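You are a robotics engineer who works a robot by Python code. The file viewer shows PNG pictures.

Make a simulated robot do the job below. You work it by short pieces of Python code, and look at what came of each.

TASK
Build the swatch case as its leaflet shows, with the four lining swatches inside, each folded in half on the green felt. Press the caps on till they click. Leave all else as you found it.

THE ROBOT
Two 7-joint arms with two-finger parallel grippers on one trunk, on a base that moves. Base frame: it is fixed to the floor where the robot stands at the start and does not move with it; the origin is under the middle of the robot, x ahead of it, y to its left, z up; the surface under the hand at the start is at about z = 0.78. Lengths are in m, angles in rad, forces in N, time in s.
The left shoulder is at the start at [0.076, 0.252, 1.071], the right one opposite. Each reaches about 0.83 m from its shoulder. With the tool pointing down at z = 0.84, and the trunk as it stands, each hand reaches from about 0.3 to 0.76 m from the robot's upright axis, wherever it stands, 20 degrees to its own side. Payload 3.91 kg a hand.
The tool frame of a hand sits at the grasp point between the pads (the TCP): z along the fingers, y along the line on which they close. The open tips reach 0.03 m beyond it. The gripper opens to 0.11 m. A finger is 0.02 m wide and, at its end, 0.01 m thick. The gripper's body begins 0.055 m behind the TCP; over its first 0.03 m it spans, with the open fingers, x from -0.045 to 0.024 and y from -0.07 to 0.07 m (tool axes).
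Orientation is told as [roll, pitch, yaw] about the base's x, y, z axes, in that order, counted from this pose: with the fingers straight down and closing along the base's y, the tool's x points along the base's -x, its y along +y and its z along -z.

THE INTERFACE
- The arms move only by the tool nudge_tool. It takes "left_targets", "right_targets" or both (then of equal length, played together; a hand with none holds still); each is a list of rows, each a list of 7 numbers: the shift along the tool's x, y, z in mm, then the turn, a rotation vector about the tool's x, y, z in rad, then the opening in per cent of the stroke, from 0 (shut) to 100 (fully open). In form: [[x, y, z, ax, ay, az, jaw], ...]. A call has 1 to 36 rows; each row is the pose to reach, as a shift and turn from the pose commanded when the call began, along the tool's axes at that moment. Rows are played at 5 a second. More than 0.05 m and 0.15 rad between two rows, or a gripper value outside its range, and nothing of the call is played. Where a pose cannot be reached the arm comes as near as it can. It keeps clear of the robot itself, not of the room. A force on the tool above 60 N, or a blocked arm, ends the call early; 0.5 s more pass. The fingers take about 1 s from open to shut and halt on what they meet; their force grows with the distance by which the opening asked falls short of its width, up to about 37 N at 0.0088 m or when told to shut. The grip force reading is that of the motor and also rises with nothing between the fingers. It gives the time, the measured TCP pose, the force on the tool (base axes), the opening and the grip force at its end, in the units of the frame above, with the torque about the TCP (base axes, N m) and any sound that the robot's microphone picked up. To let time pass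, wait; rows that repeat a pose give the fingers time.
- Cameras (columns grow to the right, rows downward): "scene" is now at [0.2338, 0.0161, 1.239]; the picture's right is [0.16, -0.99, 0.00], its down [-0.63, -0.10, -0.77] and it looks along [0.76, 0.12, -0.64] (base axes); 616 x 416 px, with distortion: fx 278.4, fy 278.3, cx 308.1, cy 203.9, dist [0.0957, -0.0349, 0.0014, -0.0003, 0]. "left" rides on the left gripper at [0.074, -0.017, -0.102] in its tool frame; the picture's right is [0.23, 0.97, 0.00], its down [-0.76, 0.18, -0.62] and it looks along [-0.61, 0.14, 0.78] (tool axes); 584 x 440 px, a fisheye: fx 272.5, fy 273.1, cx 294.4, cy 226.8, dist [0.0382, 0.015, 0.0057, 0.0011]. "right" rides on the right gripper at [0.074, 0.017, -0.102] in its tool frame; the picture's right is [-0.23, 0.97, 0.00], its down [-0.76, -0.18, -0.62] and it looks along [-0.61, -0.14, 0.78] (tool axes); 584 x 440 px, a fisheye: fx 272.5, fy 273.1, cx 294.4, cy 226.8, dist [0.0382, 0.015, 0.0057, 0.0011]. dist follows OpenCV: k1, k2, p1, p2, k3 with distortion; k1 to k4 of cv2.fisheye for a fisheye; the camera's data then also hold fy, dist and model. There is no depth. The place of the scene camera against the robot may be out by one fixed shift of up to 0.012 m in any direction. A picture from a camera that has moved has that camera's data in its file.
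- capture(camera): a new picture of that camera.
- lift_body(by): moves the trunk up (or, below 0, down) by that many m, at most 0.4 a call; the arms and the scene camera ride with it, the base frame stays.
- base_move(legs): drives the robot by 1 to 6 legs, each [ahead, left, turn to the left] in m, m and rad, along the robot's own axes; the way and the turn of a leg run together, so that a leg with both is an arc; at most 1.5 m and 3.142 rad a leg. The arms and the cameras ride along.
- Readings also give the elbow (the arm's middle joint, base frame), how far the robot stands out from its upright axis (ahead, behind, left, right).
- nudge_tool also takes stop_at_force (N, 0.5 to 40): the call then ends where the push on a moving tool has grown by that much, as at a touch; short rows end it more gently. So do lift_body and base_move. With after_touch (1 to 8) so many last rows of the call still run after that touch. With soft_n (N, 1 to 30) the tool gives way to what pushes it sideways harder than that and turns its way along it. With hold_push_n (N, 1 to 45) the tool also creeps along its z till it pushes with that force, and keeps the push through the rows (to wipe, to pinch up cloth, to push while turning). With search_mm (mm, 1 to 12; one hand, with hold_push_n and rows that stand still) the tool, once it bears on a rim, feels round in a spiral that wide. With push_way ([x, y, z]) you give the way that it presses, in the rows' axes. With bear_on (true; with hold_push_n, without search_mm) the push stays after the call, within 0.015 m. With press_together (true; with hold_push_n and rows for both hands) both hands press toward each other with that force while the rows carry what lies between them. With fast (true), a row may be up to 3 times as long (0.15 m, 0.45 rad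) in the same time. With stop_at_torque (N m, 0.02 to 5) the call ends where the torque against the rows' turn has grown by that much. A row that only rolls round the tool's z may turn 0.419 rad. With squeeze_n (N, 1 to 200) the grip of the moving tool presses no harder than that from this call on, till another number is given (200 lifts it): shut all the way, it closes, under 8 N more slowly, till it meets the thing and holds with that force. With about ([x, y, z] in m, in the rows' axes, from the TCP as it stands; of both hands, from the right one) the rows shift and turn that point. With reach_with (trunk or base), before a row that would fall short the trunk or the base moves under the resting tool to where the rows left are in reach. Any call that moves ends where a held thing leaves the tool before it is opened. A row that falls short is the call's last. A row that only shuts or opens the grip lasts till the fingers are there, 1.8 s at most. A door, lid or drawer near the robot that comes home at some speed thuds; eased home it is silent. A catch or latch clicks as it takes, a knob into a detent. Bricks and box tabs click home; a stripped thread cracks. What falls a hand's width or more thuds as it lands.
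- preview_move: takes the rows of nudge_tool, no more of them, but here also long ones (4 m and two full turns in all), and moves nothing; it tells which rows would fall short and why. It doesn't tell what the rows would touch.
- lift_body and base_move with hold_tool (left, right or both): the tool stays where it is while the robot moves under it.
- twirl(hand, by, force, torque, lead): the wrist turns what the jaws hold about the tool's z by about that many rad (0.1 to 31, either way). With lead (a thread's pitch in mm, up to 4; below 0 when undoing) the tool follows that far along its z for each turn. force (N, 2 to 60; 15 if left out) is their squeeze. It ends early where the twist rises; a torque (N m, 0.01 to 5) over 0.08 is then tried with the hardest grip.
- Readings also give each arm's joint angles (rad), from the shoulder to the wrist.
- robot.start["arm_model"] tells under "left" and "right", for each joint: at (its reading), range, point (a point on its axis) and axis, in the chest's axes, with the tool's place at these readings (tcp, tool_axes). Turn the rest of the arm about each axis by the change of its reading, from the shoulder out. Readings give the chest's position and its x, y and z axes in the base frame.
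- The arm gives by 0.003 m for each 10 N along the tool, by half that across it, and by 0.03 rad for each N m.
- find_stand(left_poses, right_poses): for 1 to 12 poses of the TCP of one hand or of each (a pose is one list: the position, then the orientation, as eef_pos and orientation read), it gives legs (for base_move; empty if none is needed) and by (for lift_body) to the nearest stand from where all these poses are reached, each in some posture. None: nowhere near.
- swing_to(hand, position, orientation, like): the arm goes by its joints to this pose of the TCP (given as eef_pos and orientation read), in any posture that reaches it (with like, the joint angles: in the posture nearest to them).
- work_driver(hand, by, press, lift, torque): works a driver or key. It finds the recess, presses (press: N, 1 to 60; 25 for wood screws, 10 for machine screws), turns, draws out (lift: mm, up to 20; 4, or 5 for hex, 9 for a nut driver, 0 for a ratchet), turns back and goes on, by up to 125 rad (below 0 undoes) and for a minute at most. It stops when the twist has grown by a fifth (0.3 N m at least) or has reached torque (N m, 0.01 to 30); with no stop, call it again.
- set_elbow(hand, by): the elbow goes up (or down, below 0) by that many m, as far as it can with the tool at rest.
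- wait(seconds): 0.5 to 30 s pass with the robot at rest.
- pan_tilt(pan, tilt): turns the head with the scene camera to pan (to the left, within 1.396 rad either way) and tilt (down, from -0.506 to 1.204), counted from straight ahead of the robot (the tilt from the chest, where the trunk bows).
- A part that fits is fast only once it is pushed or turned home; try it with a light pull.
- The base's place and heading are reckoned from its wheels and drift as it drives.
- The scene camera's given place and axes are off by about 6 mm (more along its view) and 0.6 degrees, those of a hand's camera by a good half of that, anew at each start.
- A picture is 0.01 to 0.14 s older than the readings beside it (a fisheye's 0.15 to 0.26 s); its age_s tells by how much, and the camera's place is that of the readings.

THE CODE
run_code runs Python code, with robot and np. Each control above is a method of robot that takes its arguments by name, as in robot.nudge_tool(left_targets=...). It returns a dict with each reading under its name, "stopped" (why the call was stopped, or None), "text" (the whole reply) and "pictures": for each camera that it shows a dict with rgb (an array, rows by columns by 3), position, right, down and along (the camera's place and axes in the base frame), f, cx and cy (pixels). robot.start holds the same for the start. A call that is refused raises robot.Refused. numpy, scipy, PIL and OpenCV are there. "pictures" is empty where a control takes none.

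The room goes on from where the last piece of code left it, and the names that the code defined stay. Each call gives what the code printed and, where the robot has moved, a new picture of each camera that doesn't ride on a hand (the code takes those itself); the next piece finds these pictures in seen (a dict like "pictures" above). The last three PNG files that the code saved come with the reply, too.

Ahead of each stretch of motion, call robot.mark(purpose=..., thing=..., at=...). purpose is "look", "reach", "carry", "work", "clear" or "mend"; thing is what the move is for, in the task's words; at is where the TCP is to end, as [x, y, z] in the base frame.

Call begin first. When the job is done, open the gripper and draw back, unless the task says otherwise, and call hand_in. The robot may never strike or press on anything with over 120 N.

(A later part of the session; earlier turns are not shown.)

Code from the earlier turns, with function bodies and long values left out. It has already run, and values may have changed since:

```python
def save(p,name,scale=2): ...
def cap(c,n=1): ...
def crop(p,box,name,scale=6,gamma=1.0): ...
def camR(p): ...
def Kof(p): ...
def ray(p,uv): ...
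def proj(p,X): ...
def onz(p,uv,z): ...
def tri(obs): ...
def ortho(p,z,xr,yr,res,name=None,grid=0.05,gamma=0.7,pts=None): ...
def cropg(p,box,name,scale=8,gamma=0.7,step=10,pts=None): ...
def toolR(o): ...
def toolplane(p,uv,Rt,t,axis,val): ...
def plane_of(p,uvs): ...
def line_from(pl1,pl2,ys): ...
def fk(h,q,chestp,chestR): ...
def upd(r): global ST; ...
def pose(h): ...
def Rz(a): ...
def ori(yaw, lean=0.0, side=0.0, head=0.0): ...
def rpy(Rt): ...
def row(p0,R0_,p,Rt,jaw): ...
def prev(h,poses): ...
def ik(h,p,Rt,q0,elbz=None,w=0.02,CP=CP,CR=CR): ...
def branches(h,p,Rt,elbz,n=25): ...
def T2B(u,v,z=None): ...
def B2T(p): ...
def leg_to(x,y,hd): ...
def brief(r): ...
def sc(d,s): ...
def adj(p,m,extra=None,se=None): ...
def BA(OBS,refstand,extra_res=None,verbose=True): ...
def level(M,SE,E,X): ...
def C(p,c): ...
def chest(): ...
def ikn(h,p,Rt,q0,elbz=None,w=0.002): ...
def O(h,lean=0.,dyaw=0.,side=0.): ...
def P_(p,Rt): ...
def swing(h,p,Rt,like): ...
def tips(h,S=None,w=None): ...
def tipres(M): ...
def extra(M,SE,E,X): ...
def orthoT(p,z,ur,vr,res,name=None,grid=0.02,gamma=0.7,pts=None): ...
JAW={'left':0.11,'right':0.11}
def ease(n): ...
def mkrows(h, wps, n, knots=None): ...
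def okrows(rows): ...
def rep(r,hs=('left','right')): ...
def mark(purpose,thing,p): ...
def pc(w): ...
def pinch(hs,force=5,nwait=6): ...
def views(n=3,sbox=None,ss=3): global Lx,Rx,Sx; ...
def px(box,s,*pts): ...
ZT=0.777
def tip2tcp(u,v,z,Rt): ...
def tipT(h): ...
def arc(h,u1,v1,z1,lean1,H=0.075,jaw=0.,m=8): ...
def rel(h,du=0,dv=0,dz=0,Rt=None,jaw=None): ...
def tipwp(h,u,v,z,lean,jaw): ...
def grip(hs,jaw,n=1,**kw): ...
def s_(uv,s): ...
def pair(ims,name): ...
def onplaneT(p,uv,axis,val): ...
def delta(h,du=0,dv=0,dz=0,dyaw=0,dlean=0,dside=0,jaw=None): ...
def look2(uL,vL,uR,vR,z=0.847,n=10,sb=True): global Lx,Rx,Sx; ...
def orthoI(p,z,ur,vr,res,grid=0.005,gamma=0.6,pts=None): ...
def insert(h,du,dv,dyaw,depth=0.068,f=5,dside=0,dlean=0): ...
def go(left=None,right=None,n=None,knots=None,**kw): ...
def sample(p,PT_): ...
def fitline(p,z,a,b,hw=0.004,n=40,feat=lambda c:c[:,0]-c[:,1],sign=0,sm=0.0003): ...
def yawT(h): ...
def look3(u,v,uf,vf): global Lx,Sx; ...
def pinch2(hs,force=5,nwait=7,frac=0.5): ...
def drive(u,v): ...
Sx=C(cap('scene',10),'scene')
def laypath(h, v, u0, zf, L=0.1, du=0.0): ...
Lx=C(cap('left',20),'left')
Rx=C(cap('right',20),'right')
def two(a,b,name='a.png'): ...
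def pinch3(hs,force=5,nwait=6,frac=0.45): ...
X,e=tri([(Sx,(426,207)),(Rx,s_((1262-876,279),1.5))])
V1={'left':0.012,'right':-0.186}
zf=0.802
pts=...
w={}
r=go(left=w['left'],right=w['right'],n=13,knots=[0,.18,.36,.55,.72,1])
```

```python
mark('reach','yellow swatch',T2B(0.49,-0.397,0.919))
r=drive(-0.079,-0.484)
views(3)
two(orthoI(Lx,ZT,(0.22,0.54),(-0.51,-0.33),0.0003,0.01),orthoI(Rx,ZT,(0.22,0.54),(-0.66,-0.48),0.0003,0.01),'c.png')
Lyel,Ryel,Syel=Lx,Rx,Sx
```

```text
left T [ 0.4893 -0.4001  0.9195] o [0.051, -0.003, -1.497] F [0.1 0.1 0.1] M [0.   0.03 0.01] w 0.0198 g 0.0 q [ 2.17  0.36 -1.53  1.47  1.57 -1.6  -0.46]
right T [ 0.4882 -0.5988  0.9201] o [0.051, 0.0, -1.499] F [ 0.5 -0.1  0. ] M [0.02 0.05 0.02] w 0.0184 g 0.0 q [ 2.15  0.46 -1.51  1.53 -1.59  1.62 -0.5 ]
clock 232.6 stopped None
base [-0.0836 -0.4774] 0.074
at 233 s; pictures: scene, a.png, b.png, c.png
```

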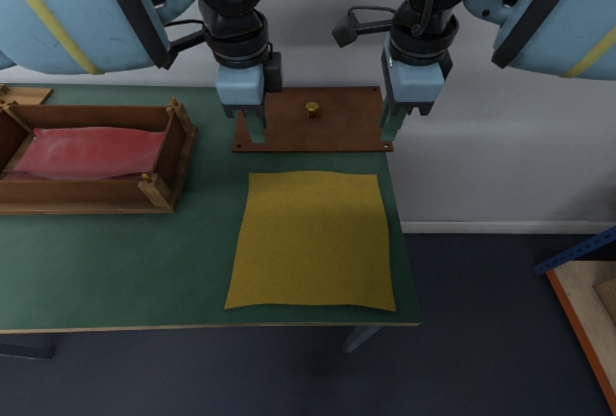

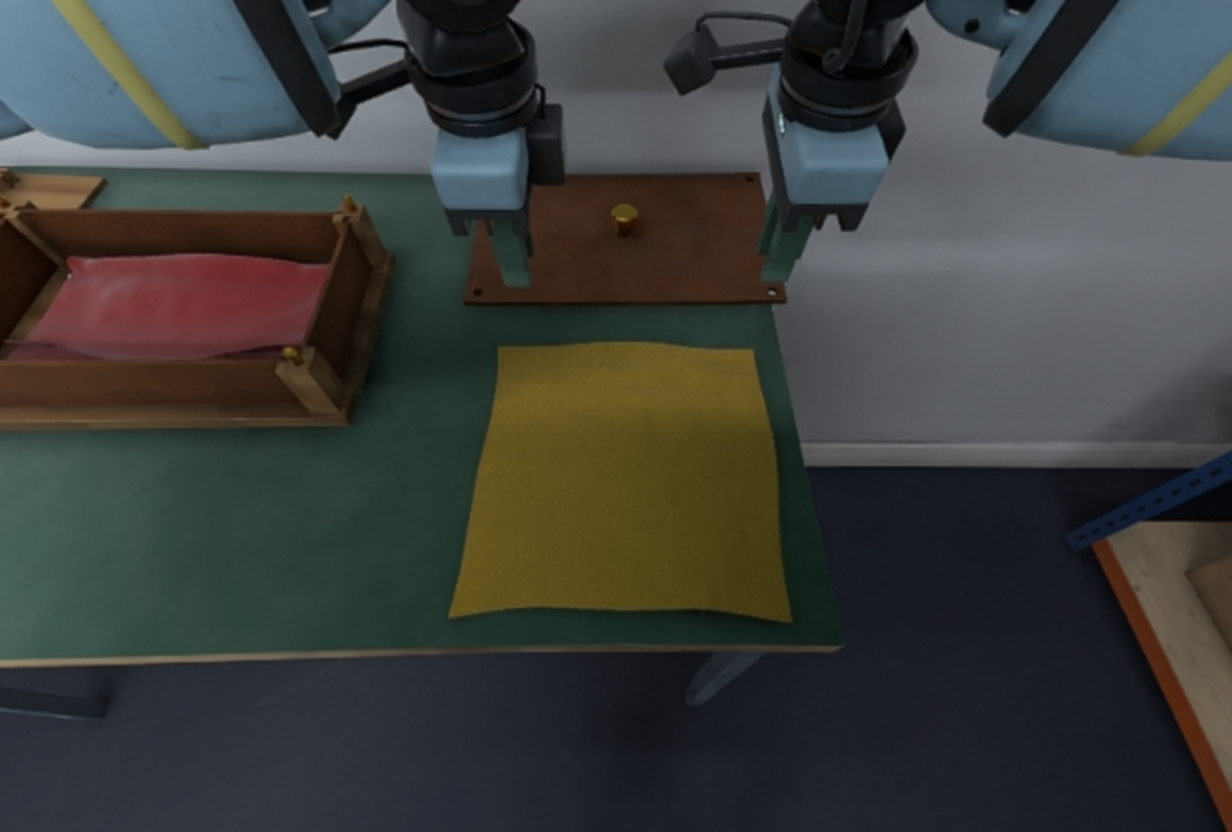

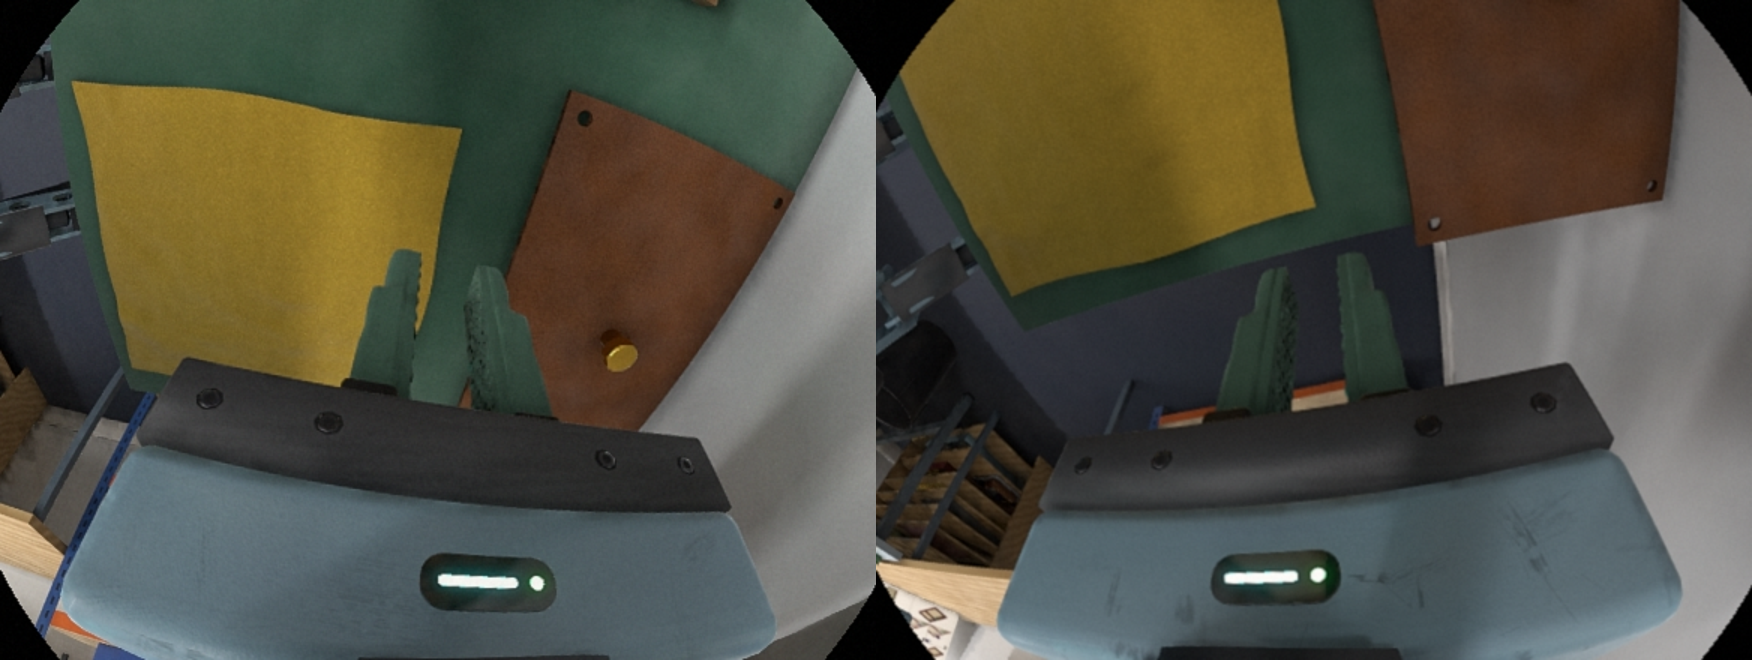

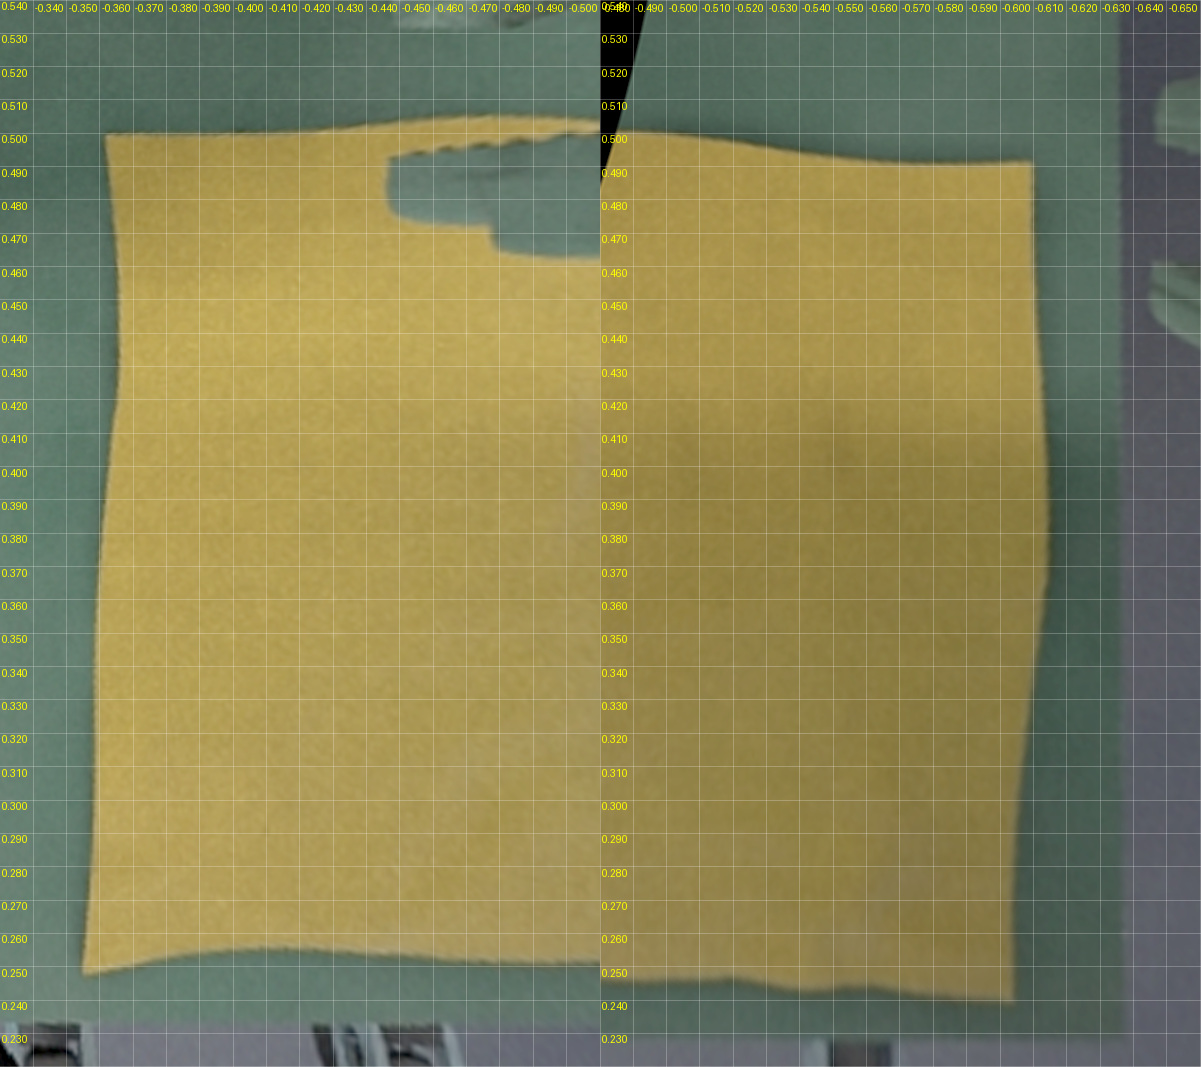

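```python
print('rack foot',B2T(onz(Sx,[s_((1072,545),2)],0.0)))
G={'left':(0.4845,-0.387),'right':(0.476,-0.585)}
w={h:[(T2B(G[h][0],G[h][1],0.845),O(h,0.),0.034),(T2B(G[h][0],G[h][1],0.813),O(h,0.),0.034)] for h in G}
mark('reach','yellow swatch',w['left'][-1][0])
r=go(left=w['left'],right=w['right'],n=7)
if r is not None:
    mark('work','yellow swatch',T2B(*G['left'],0.808))
    r=pinch(['left','right'])
    views(3)
    a=orthoI(Sx,ZT,(0.22,0.54),(-0.65,-0.33),0.0004,0.01); b=orthoI(Syel,ZT,(0.22,0.54),(-0.65,-0.33),0.0004,0.01); two(a,b,'c.png')
```

```text
rack foot [[ 0.5703 -1.4517  0.    ]]
left T [ 0.4846 -0.3874  0.8132] o [-0.004, -0.002, -1.497] F [ 0.3 -0.2  0.1] M [0.03 0.06 0.  ] w 0.0338 g 0.0 q [ 2.    0.38 -1.61  1.45  1.48 -1.47 -0.49]
right T [ 0.4764 -0.5855  0.813 ] o [0.0, 0.0, -1.498] F [-0.3  0.1  0. ] M [-0.01 -0.04  0.02] w 0.0344 g 0.1 q [ 1.98  0.42 -1.58  1.5  -1.69  1.49 -0.49]
left joints allow a turn about the tool's z of: [2.443, -3.491]
right joints allow a turn about the tool's z of: [3.491, -2.443]
clock 234.4 stopped None
left T [ 0.484  -0.3879  0.8074] o [-0.005, -0.002, -1.497] F [-0.7 -0.   3.8] M [0.09 0.15 0.02] w 0.0018 g 37.4 q [ 1.99  0.38 -1.62  1.44  1.47 -1.47 -0.5 ]
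right T [ 0.4753 -0.5848  0.8083] o [-0.004, 0.002, -1.497] F [-1.9  1.1  5.1] M [-0.05  0.07  0.02] w 0.002 g 36.8 q [ 1.97  0.42 -1.58  1.5  -1.7   1.49 -0.49]
left_mean force: [-0.14, -0.05, 3.46]
right_mean force: [-0.69, 0.17, 3.63]
left joints allow a turn about the tool's z of: [2.443, -3.491]
right joints allow a turn about the tool's z of: [3.491, -2.443]
clock 236.5 stopped None
at 237 s; pictures: scene, a.png, b.png, c.png
```

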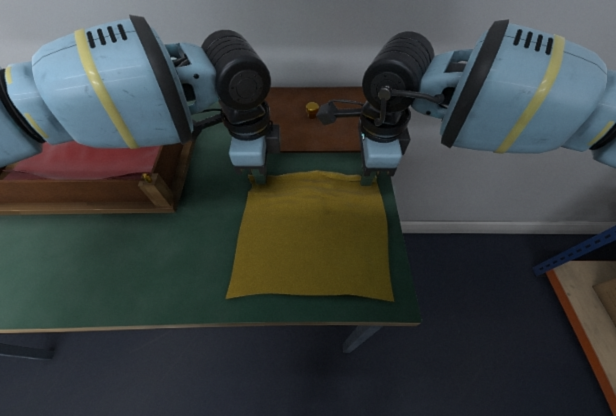

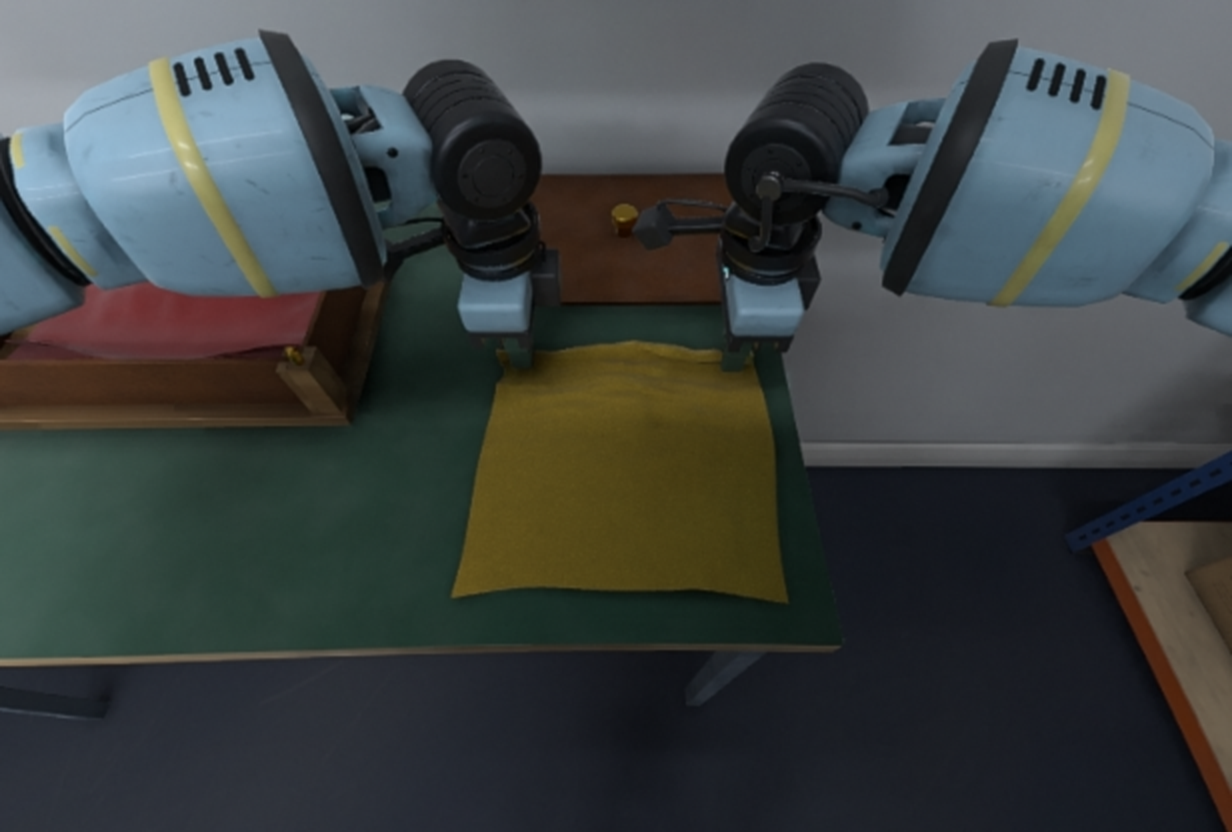

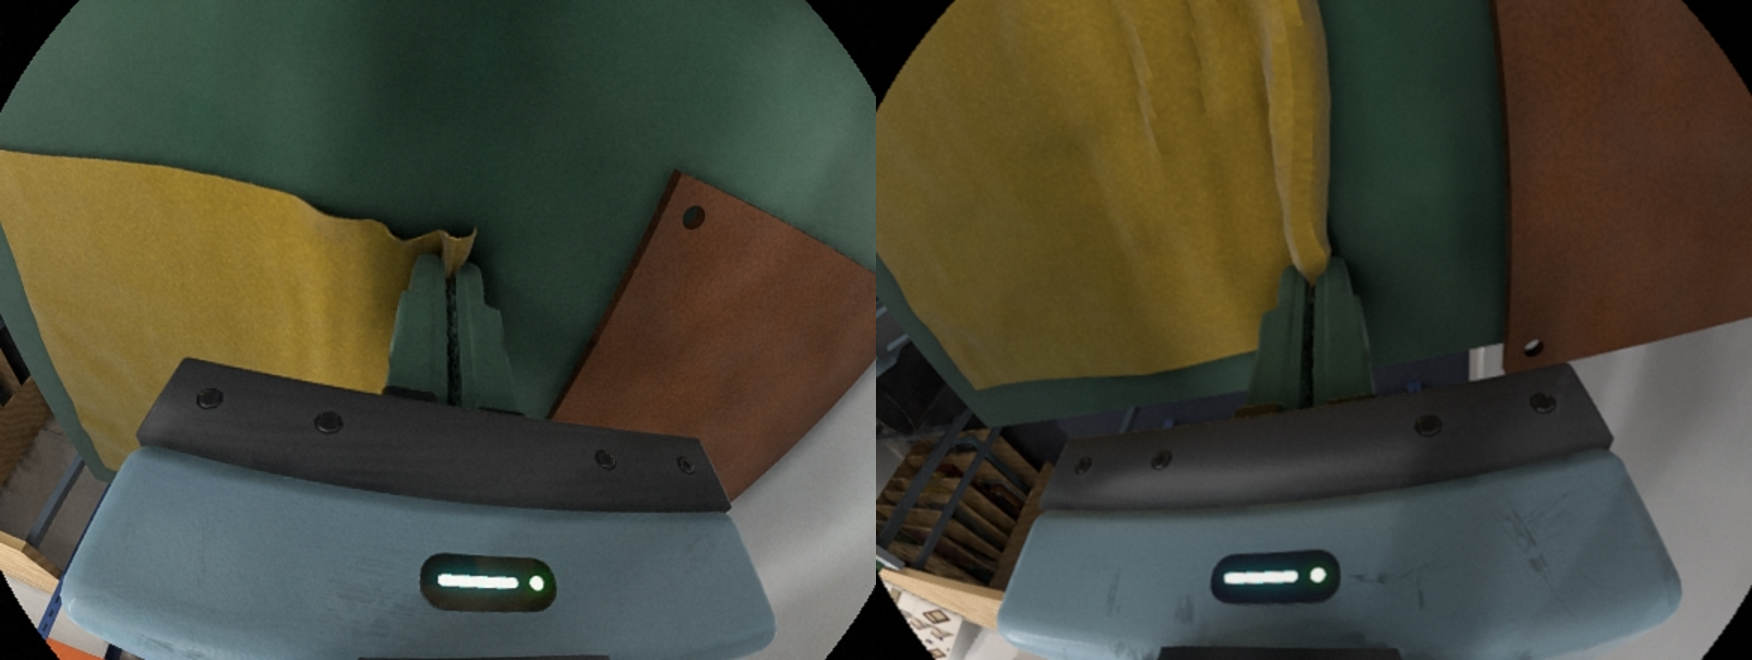

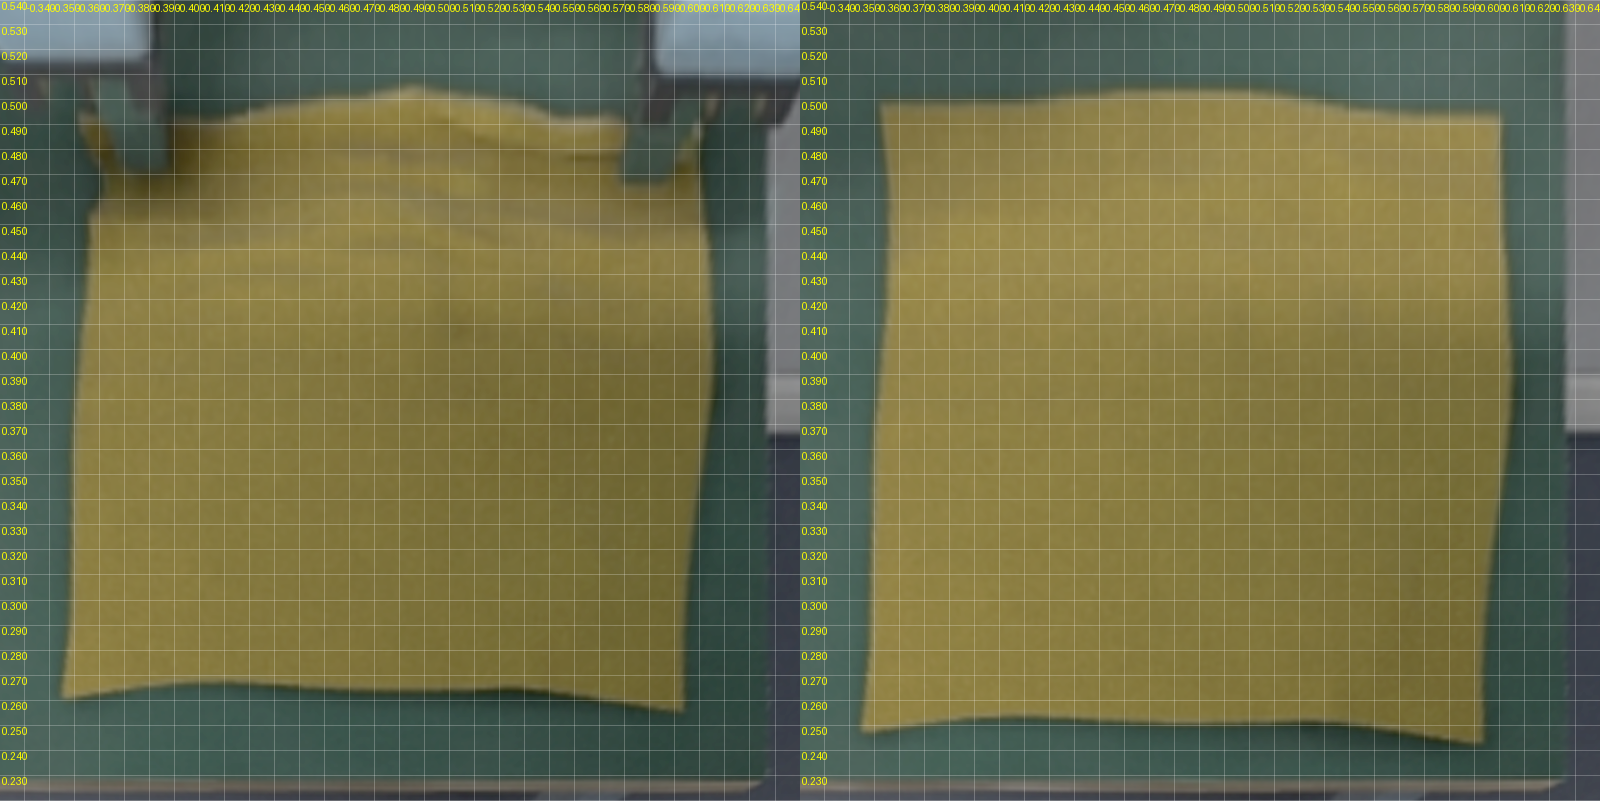

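```python
E={'left':(0.291,-0.380),'right':(0.282,-0.579)}
w={h:arc(h,E[h][0],E[h][1],ZT+0.016,0.42,H=0.068) for h in E}
mark('work','yellow swatch',w['left'][-1][0])
r=go(left=w['left'],right=w['right'],n=16)
if r is not None:
    Ly1=C(cap('left',1),'left'); Ry1=C(cap('right',1),'right')
    w={}
    for h in E:
        t=tipT(h)
        w[h]=[tipwp(h,t[0]-0.006,t[1],0.7915,0.36,0.012),tipwp(h,t[0]-0.017,t[1],0.7925,0.25,0.034)]
    mark('clear','yellow swatch',w['left'][-1][0])
    r=go(left=w['left'],right=w['right'],n=5)
    views(3)
    print(tipT('left'),tipT('right'))
    two(orthoI(Ly1,ZT+0.004,(0.22,0.44),(-0.49,-0.33),0.00025,0.01),orthoI(Ry1,ZT+0.004,(0.22,0.44),(-0.65,-0.49),0.00025,0.01),'a.png')
    two(orthoI(Lx,ZT+0.004,(0.22,0.44),(-0.49,-0.33),0.00025,0.01),orthoI(Rx,ZT+0.004,(0.22,0.44),(-0.65,-0.49),0.00025,0.01),'c.png')
```

```text
left T [ 0.2792 -0.3806  0.8171] o [0.423, 0.0, -1.494] F [ 0.3 -1.1 -0.1] M [-0.02  0.06 -0.03] w 0.0018 g 37.1 q [ 1.99  0.51 -1.8   2.47  0.88 -1.65  0.42]
right T [ 0.2702 -0.5798  0.8177] o [0.419, -0.002, -1.491] F [0.2 2.  1.8] M [-0.06  0.1  -0.01] w 0.002 g 36.6 q [ 1.95  0.52 -1.77  2.49 -2.27  1.69  0.4 ]
left joints allow a turn about the tool's z of: [4.014, -2.967]
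right joints allow a turn about the tool's z of: [2.967, -4.189]
clock 240.1 stopped None
left T [ 0.2673 -0.3802  0.8214] o [0.255, 0.002, -1.494] F [ 0.5 -0.   0.1] M [0.02 0.07 0.  ] w 0.0338 g 0.0 q [ 1.99  0.54 -1.73  2.43  1.09 -1.6   0.35]
right T [ 0.2579 -0.5798  0.8208] o [0.255, 0.003, -1.499] F [0.6 0.4 0.5] M [-0.04  0.09  0.01] w 0.0337 g 0.0 q [ 1.96  0.55 -1.71  2.46 -2.07  1.62  0.35]
left joints allow a turn about the tool's z of: [3.84, -2.793]
right joints allow a turn about the tool's z of: [2.793, -3.84]
clock 243.3 stopped None
[ 0.2748 -0.3801  0.7924] [ 0.2655 -0.5797  0.7918]
at 243 s; pictures: scene, b.png, a.png, c.png
```

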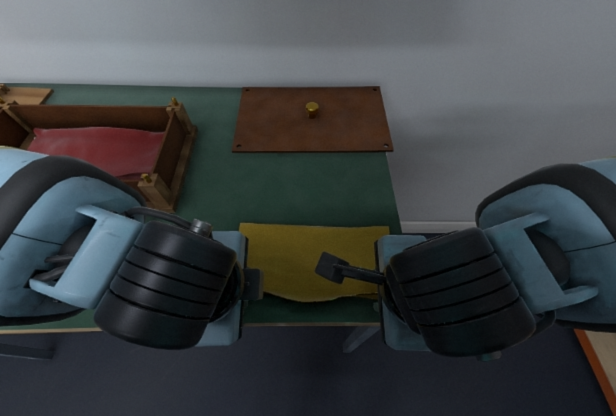

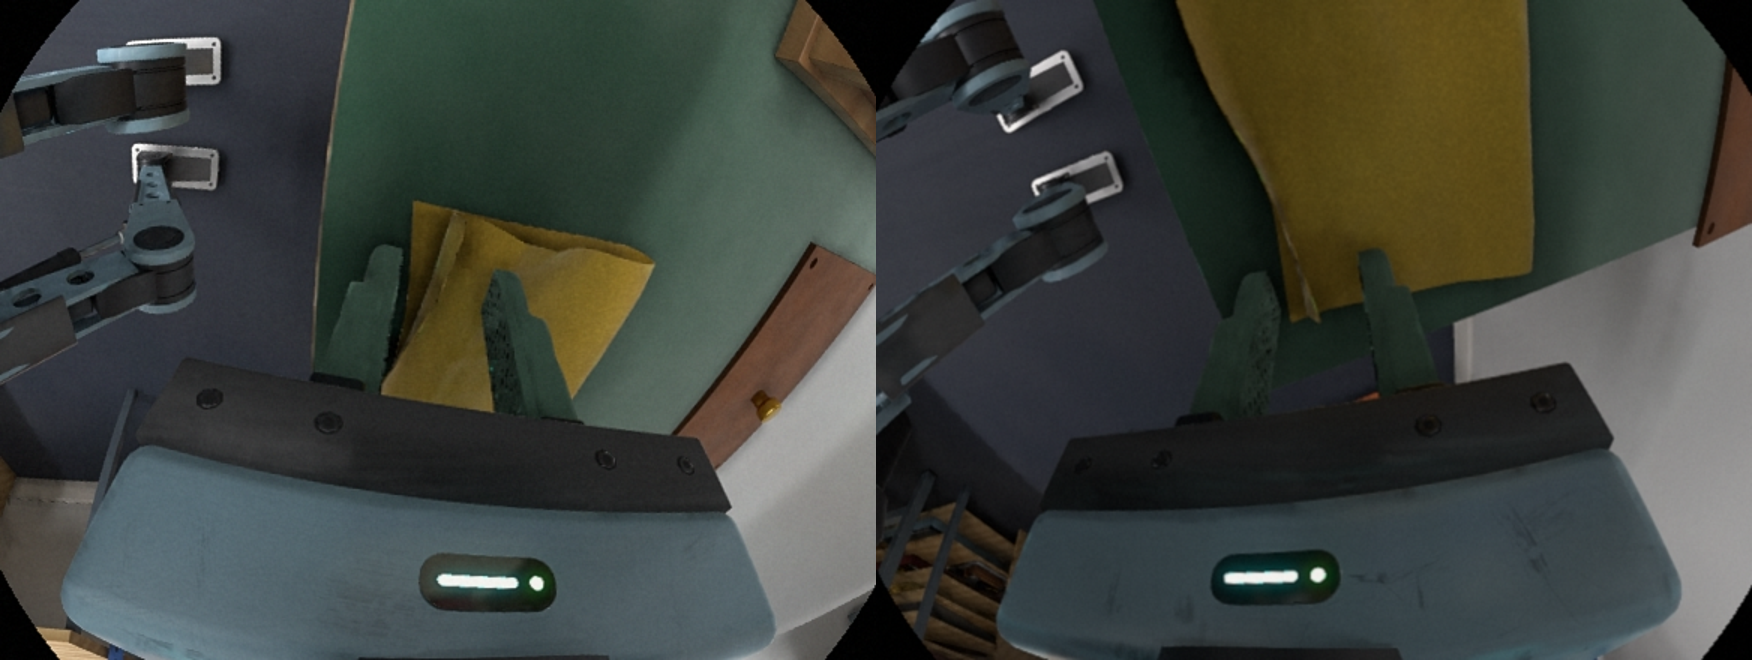

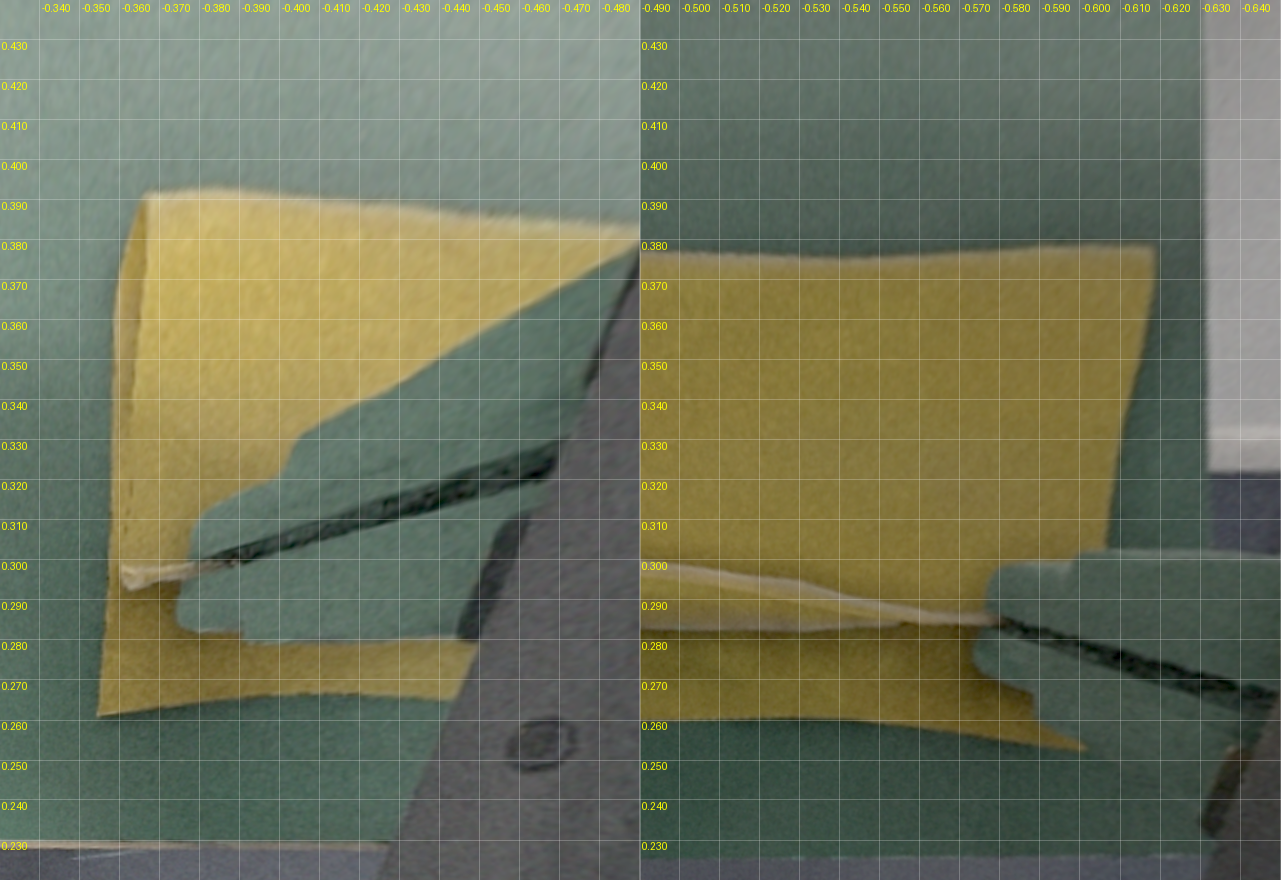

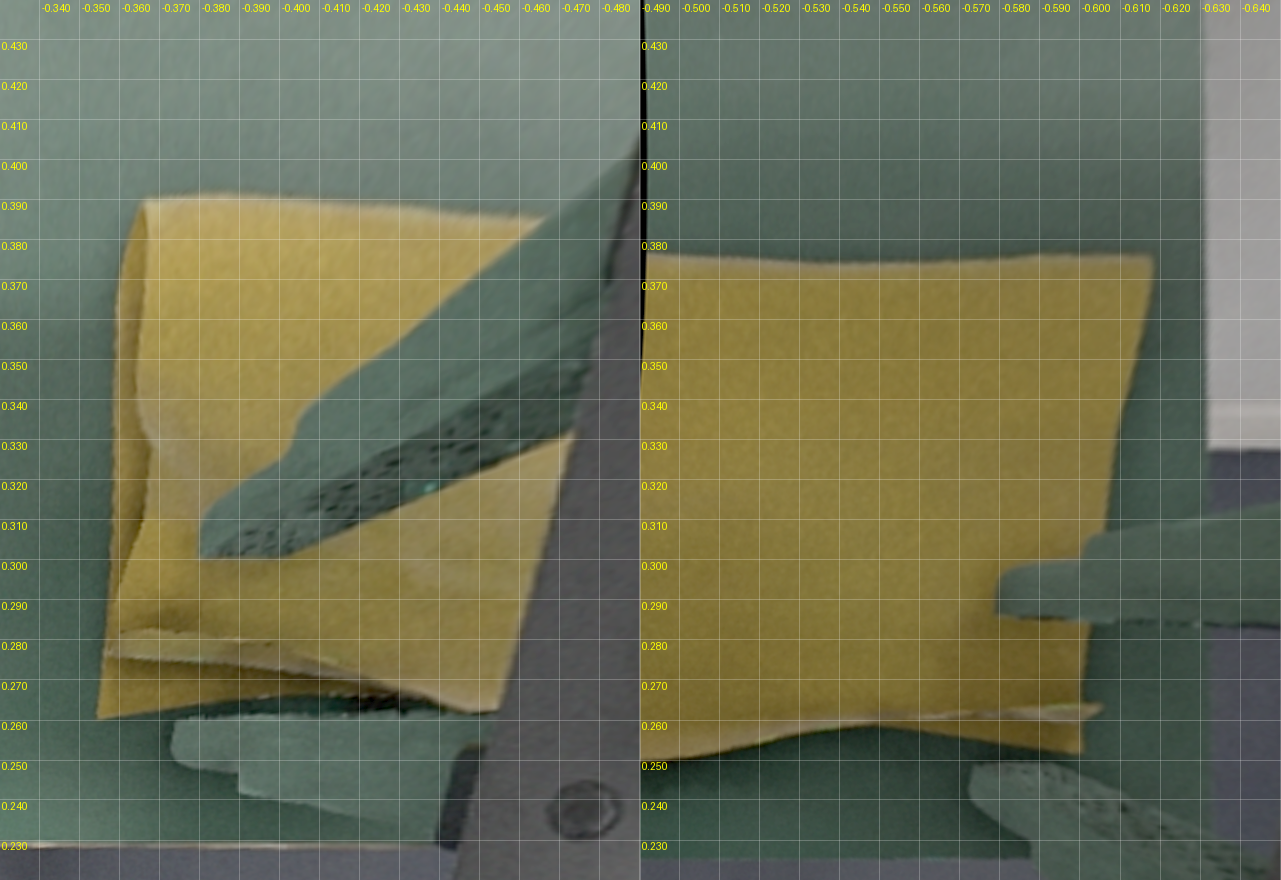

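```python
w={}
HV={'left':(0.370,-0.388),'right':(0.358,-0.588)}
ZS={'left':0.7815,'right':0.7828}
for h in E:
    t=tipT(h)
    w[h]=[tipwp(h,t[0]-0.004,t[1],ZS[h]+0.0025,0.08,0.030),tipwp(h,t[0]-0.026,t[1],ZS[h],0.0,0.024),tipwp(h,t[0]-0.026,t[1],0.812,0.0,0.024),tipwp(h,t[0]+0.025,(t[1]+HV[h][1])/2,0.845,0.0,0.03),tipwp(h,*HV[h],0.845,0.0,0.03)]
mark('work','yellow swatch',w['left'][-1][0])
r=go(left=w['left'],right=w['right'],n=14,knots=[0,.18,.42,.59,.80,1])
if r is not None:
    upd(robot.wait(seconds=1.5))
    views(3)
    print(tipT('left'),tipT('right'))
    two(orthoI(Lx,ZT+0.004,(0.22,0.44),(-0.49,-0.33),0.00025,0.01),orthoI(Rx,ZT+0.004,(0.22,0.44),(-0.65,-0.49),0.00025,0.01),'c.png')
```

```text
left T [ 0.3704 -0.3884  0.8742] o [-0.007, 0.0, -1.492] F [0.2 0.1 0.1] M [-0.01  0.03  0.01] w 0.0299 g 0.0 q [ 2.08  0.52 -1.56  1.95  1.55 -1.58 -0.13]
right T [ 0.3584 -0.5877  0.8751] o [0.0, -0.002, -1.489] F [-0.1 -0.2 -0.2] M [ 0.03 -0.03  0.01] w 0.0299 g 0.1 q [ 2.05  0.58 -1.53  2.02 -1.62  1.6  -0.14]
left joints allow a turn about the tool's z of: [2.793, -3.142]
right joints allow a turn about the tool's z of: [3.142, -2.793]
clock 246.5 stopped None
[ 0.37   -0.3881  0.8446] [ 0.3579 -0.5878  0.8453]
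at 248 s; pictures: scene, a.png, b.png, c.png
```

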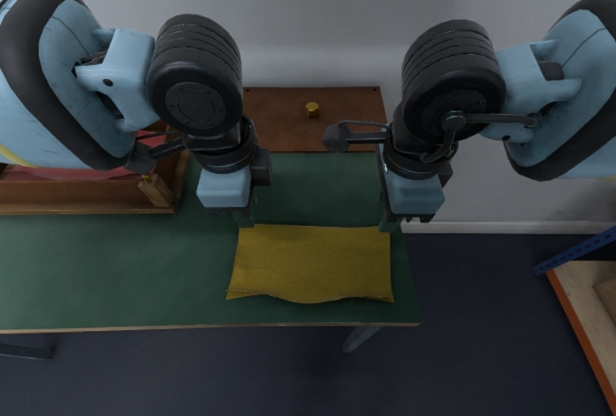

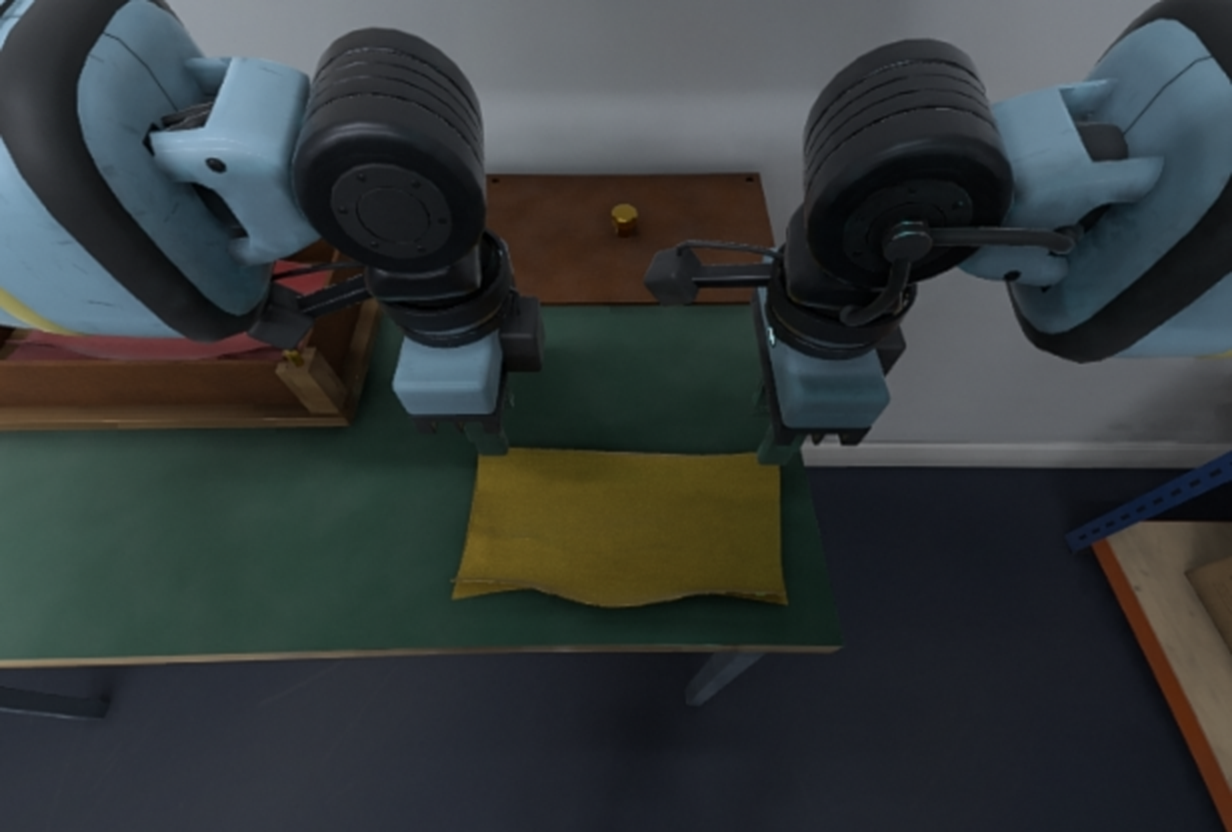

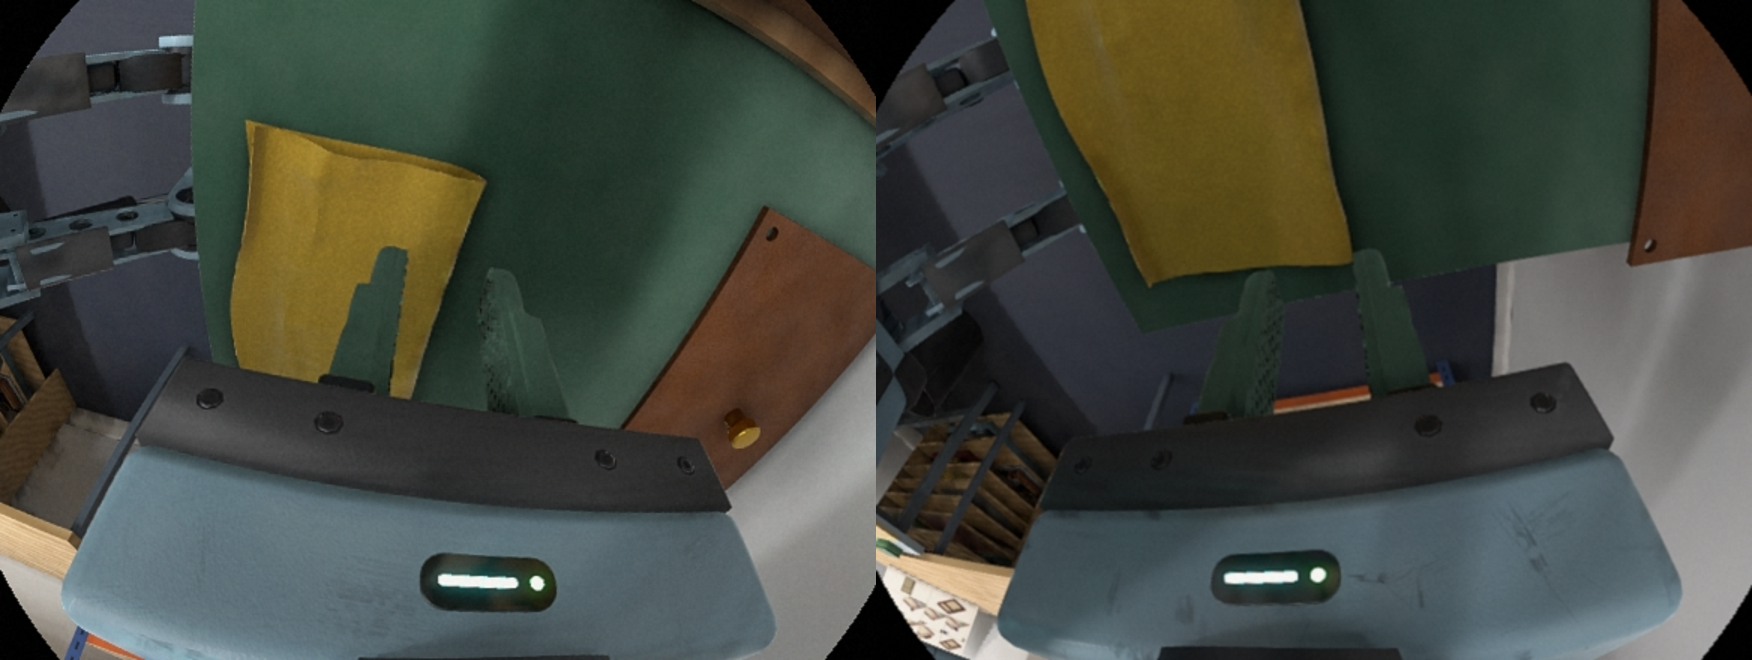

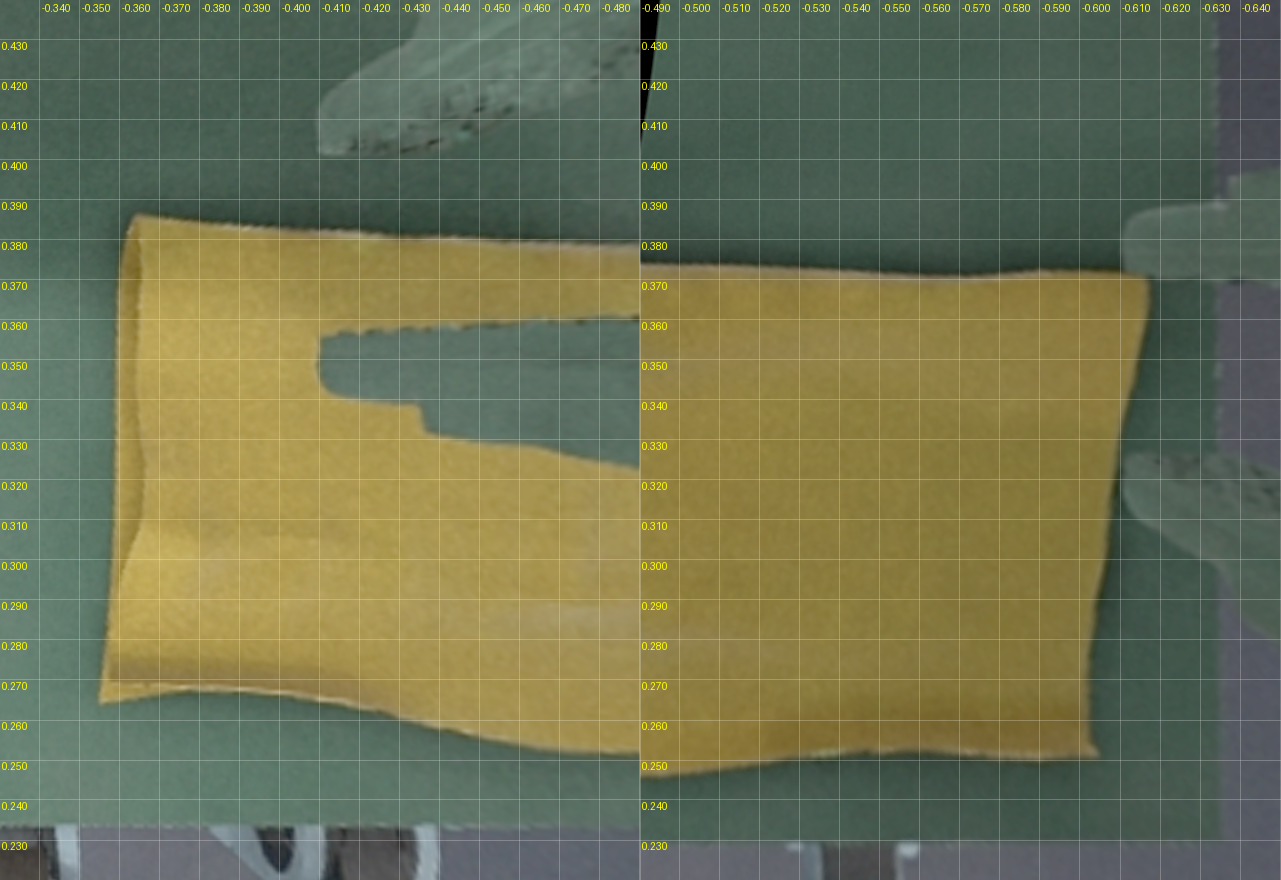

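```python
def pinch4(hs,force=5,nwait=6,sh=0.010):
    args={}
    for h in hs:
        w=JAW[h]; sgn=np.sign(B2T(pose(h)[1][:,1])[0])
        rows=[[0,0,0,0,0,0,pc(w)]]*nwait
        for s in (0.75,1.0,1.0): rows.append([0,float(-sgn*sh*s*1000),0,0,0,0,0])
        args[h+'_targets']=rows
    r=upd(robot.nudge_tool(**args,hold_push_n=force))
    for h in hs: JAW[h]=0.
    rep(r,hs); return r
G={'left':(0.3735,-0.391),'right':(0.3615,-0.590)}
w={h:[(T2B(G[h][0],G[h][1],0.840),O(h,0.),0.027),(T2B(G[h][0],G[h][1],0.815),O(h,0.),0.027)] for h in G}
mark('reach','yellow swatch',w['left'][-1][0])
r=go(left=w['left'],right=w['right'],n=5)
if r is not None:
    r=pinch4(['left','right'])
    views(3)
```

```text
left T [ 0.3736 -0.3909  0.8148] o [0.002, 0.0, -1.499] F [0.5 0.1 0.1] M [-0.    0.07  0.  ] w 0.0268 g 0.0 q [ 1.98  0.51 -1.62  1.92  1.41 -1.5  -0.15]
right T [ 0.3626 -0.5901  0.8143] o [0.0, -0.002, -1.498] F [-0.  -0.3 -0.2] M [ 0.04 -0.01  0.02] w 0.0268 g 0.1 q [ 1.95  0.58 -1.59  1.98 -1.75  1.52 -0.16]
left joints allow a turn about the tool's z of: [2.793, -3.142]
right joints allow a turn about the tool's z of: [3.142, -2.793]
clock 249.4 stopped None
left T [ 0.3644 -0.3916  0.8082] o [0.007, 0.0, -1.501] F [2.9 0.2 4.5] M [ 0.02  0.07 -0.01] w 0.0018 g 36.8 q [ 1.96  0.51 -1.63  1.95  1.39 -1.49 -0.12]
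right T [ 0.3528 -0.5901  0.8096] o [0.003, -0.002, -1.497] F [2.6 0.3 4.6] M [-0.05  0.03  0.03] w 0.002 g 37.0 q [ 1.94  0.58 -1.6   2.02 -1.77  1.52 -0.13]
left joints allow a turn about the tool's z of: [2.793, -3.142]
right joints allow a turn about the tool's z of: [3.316, -2.793]
clock 251.4 stopped None
at 251 s; pictures: scene, a.png, b.png
```

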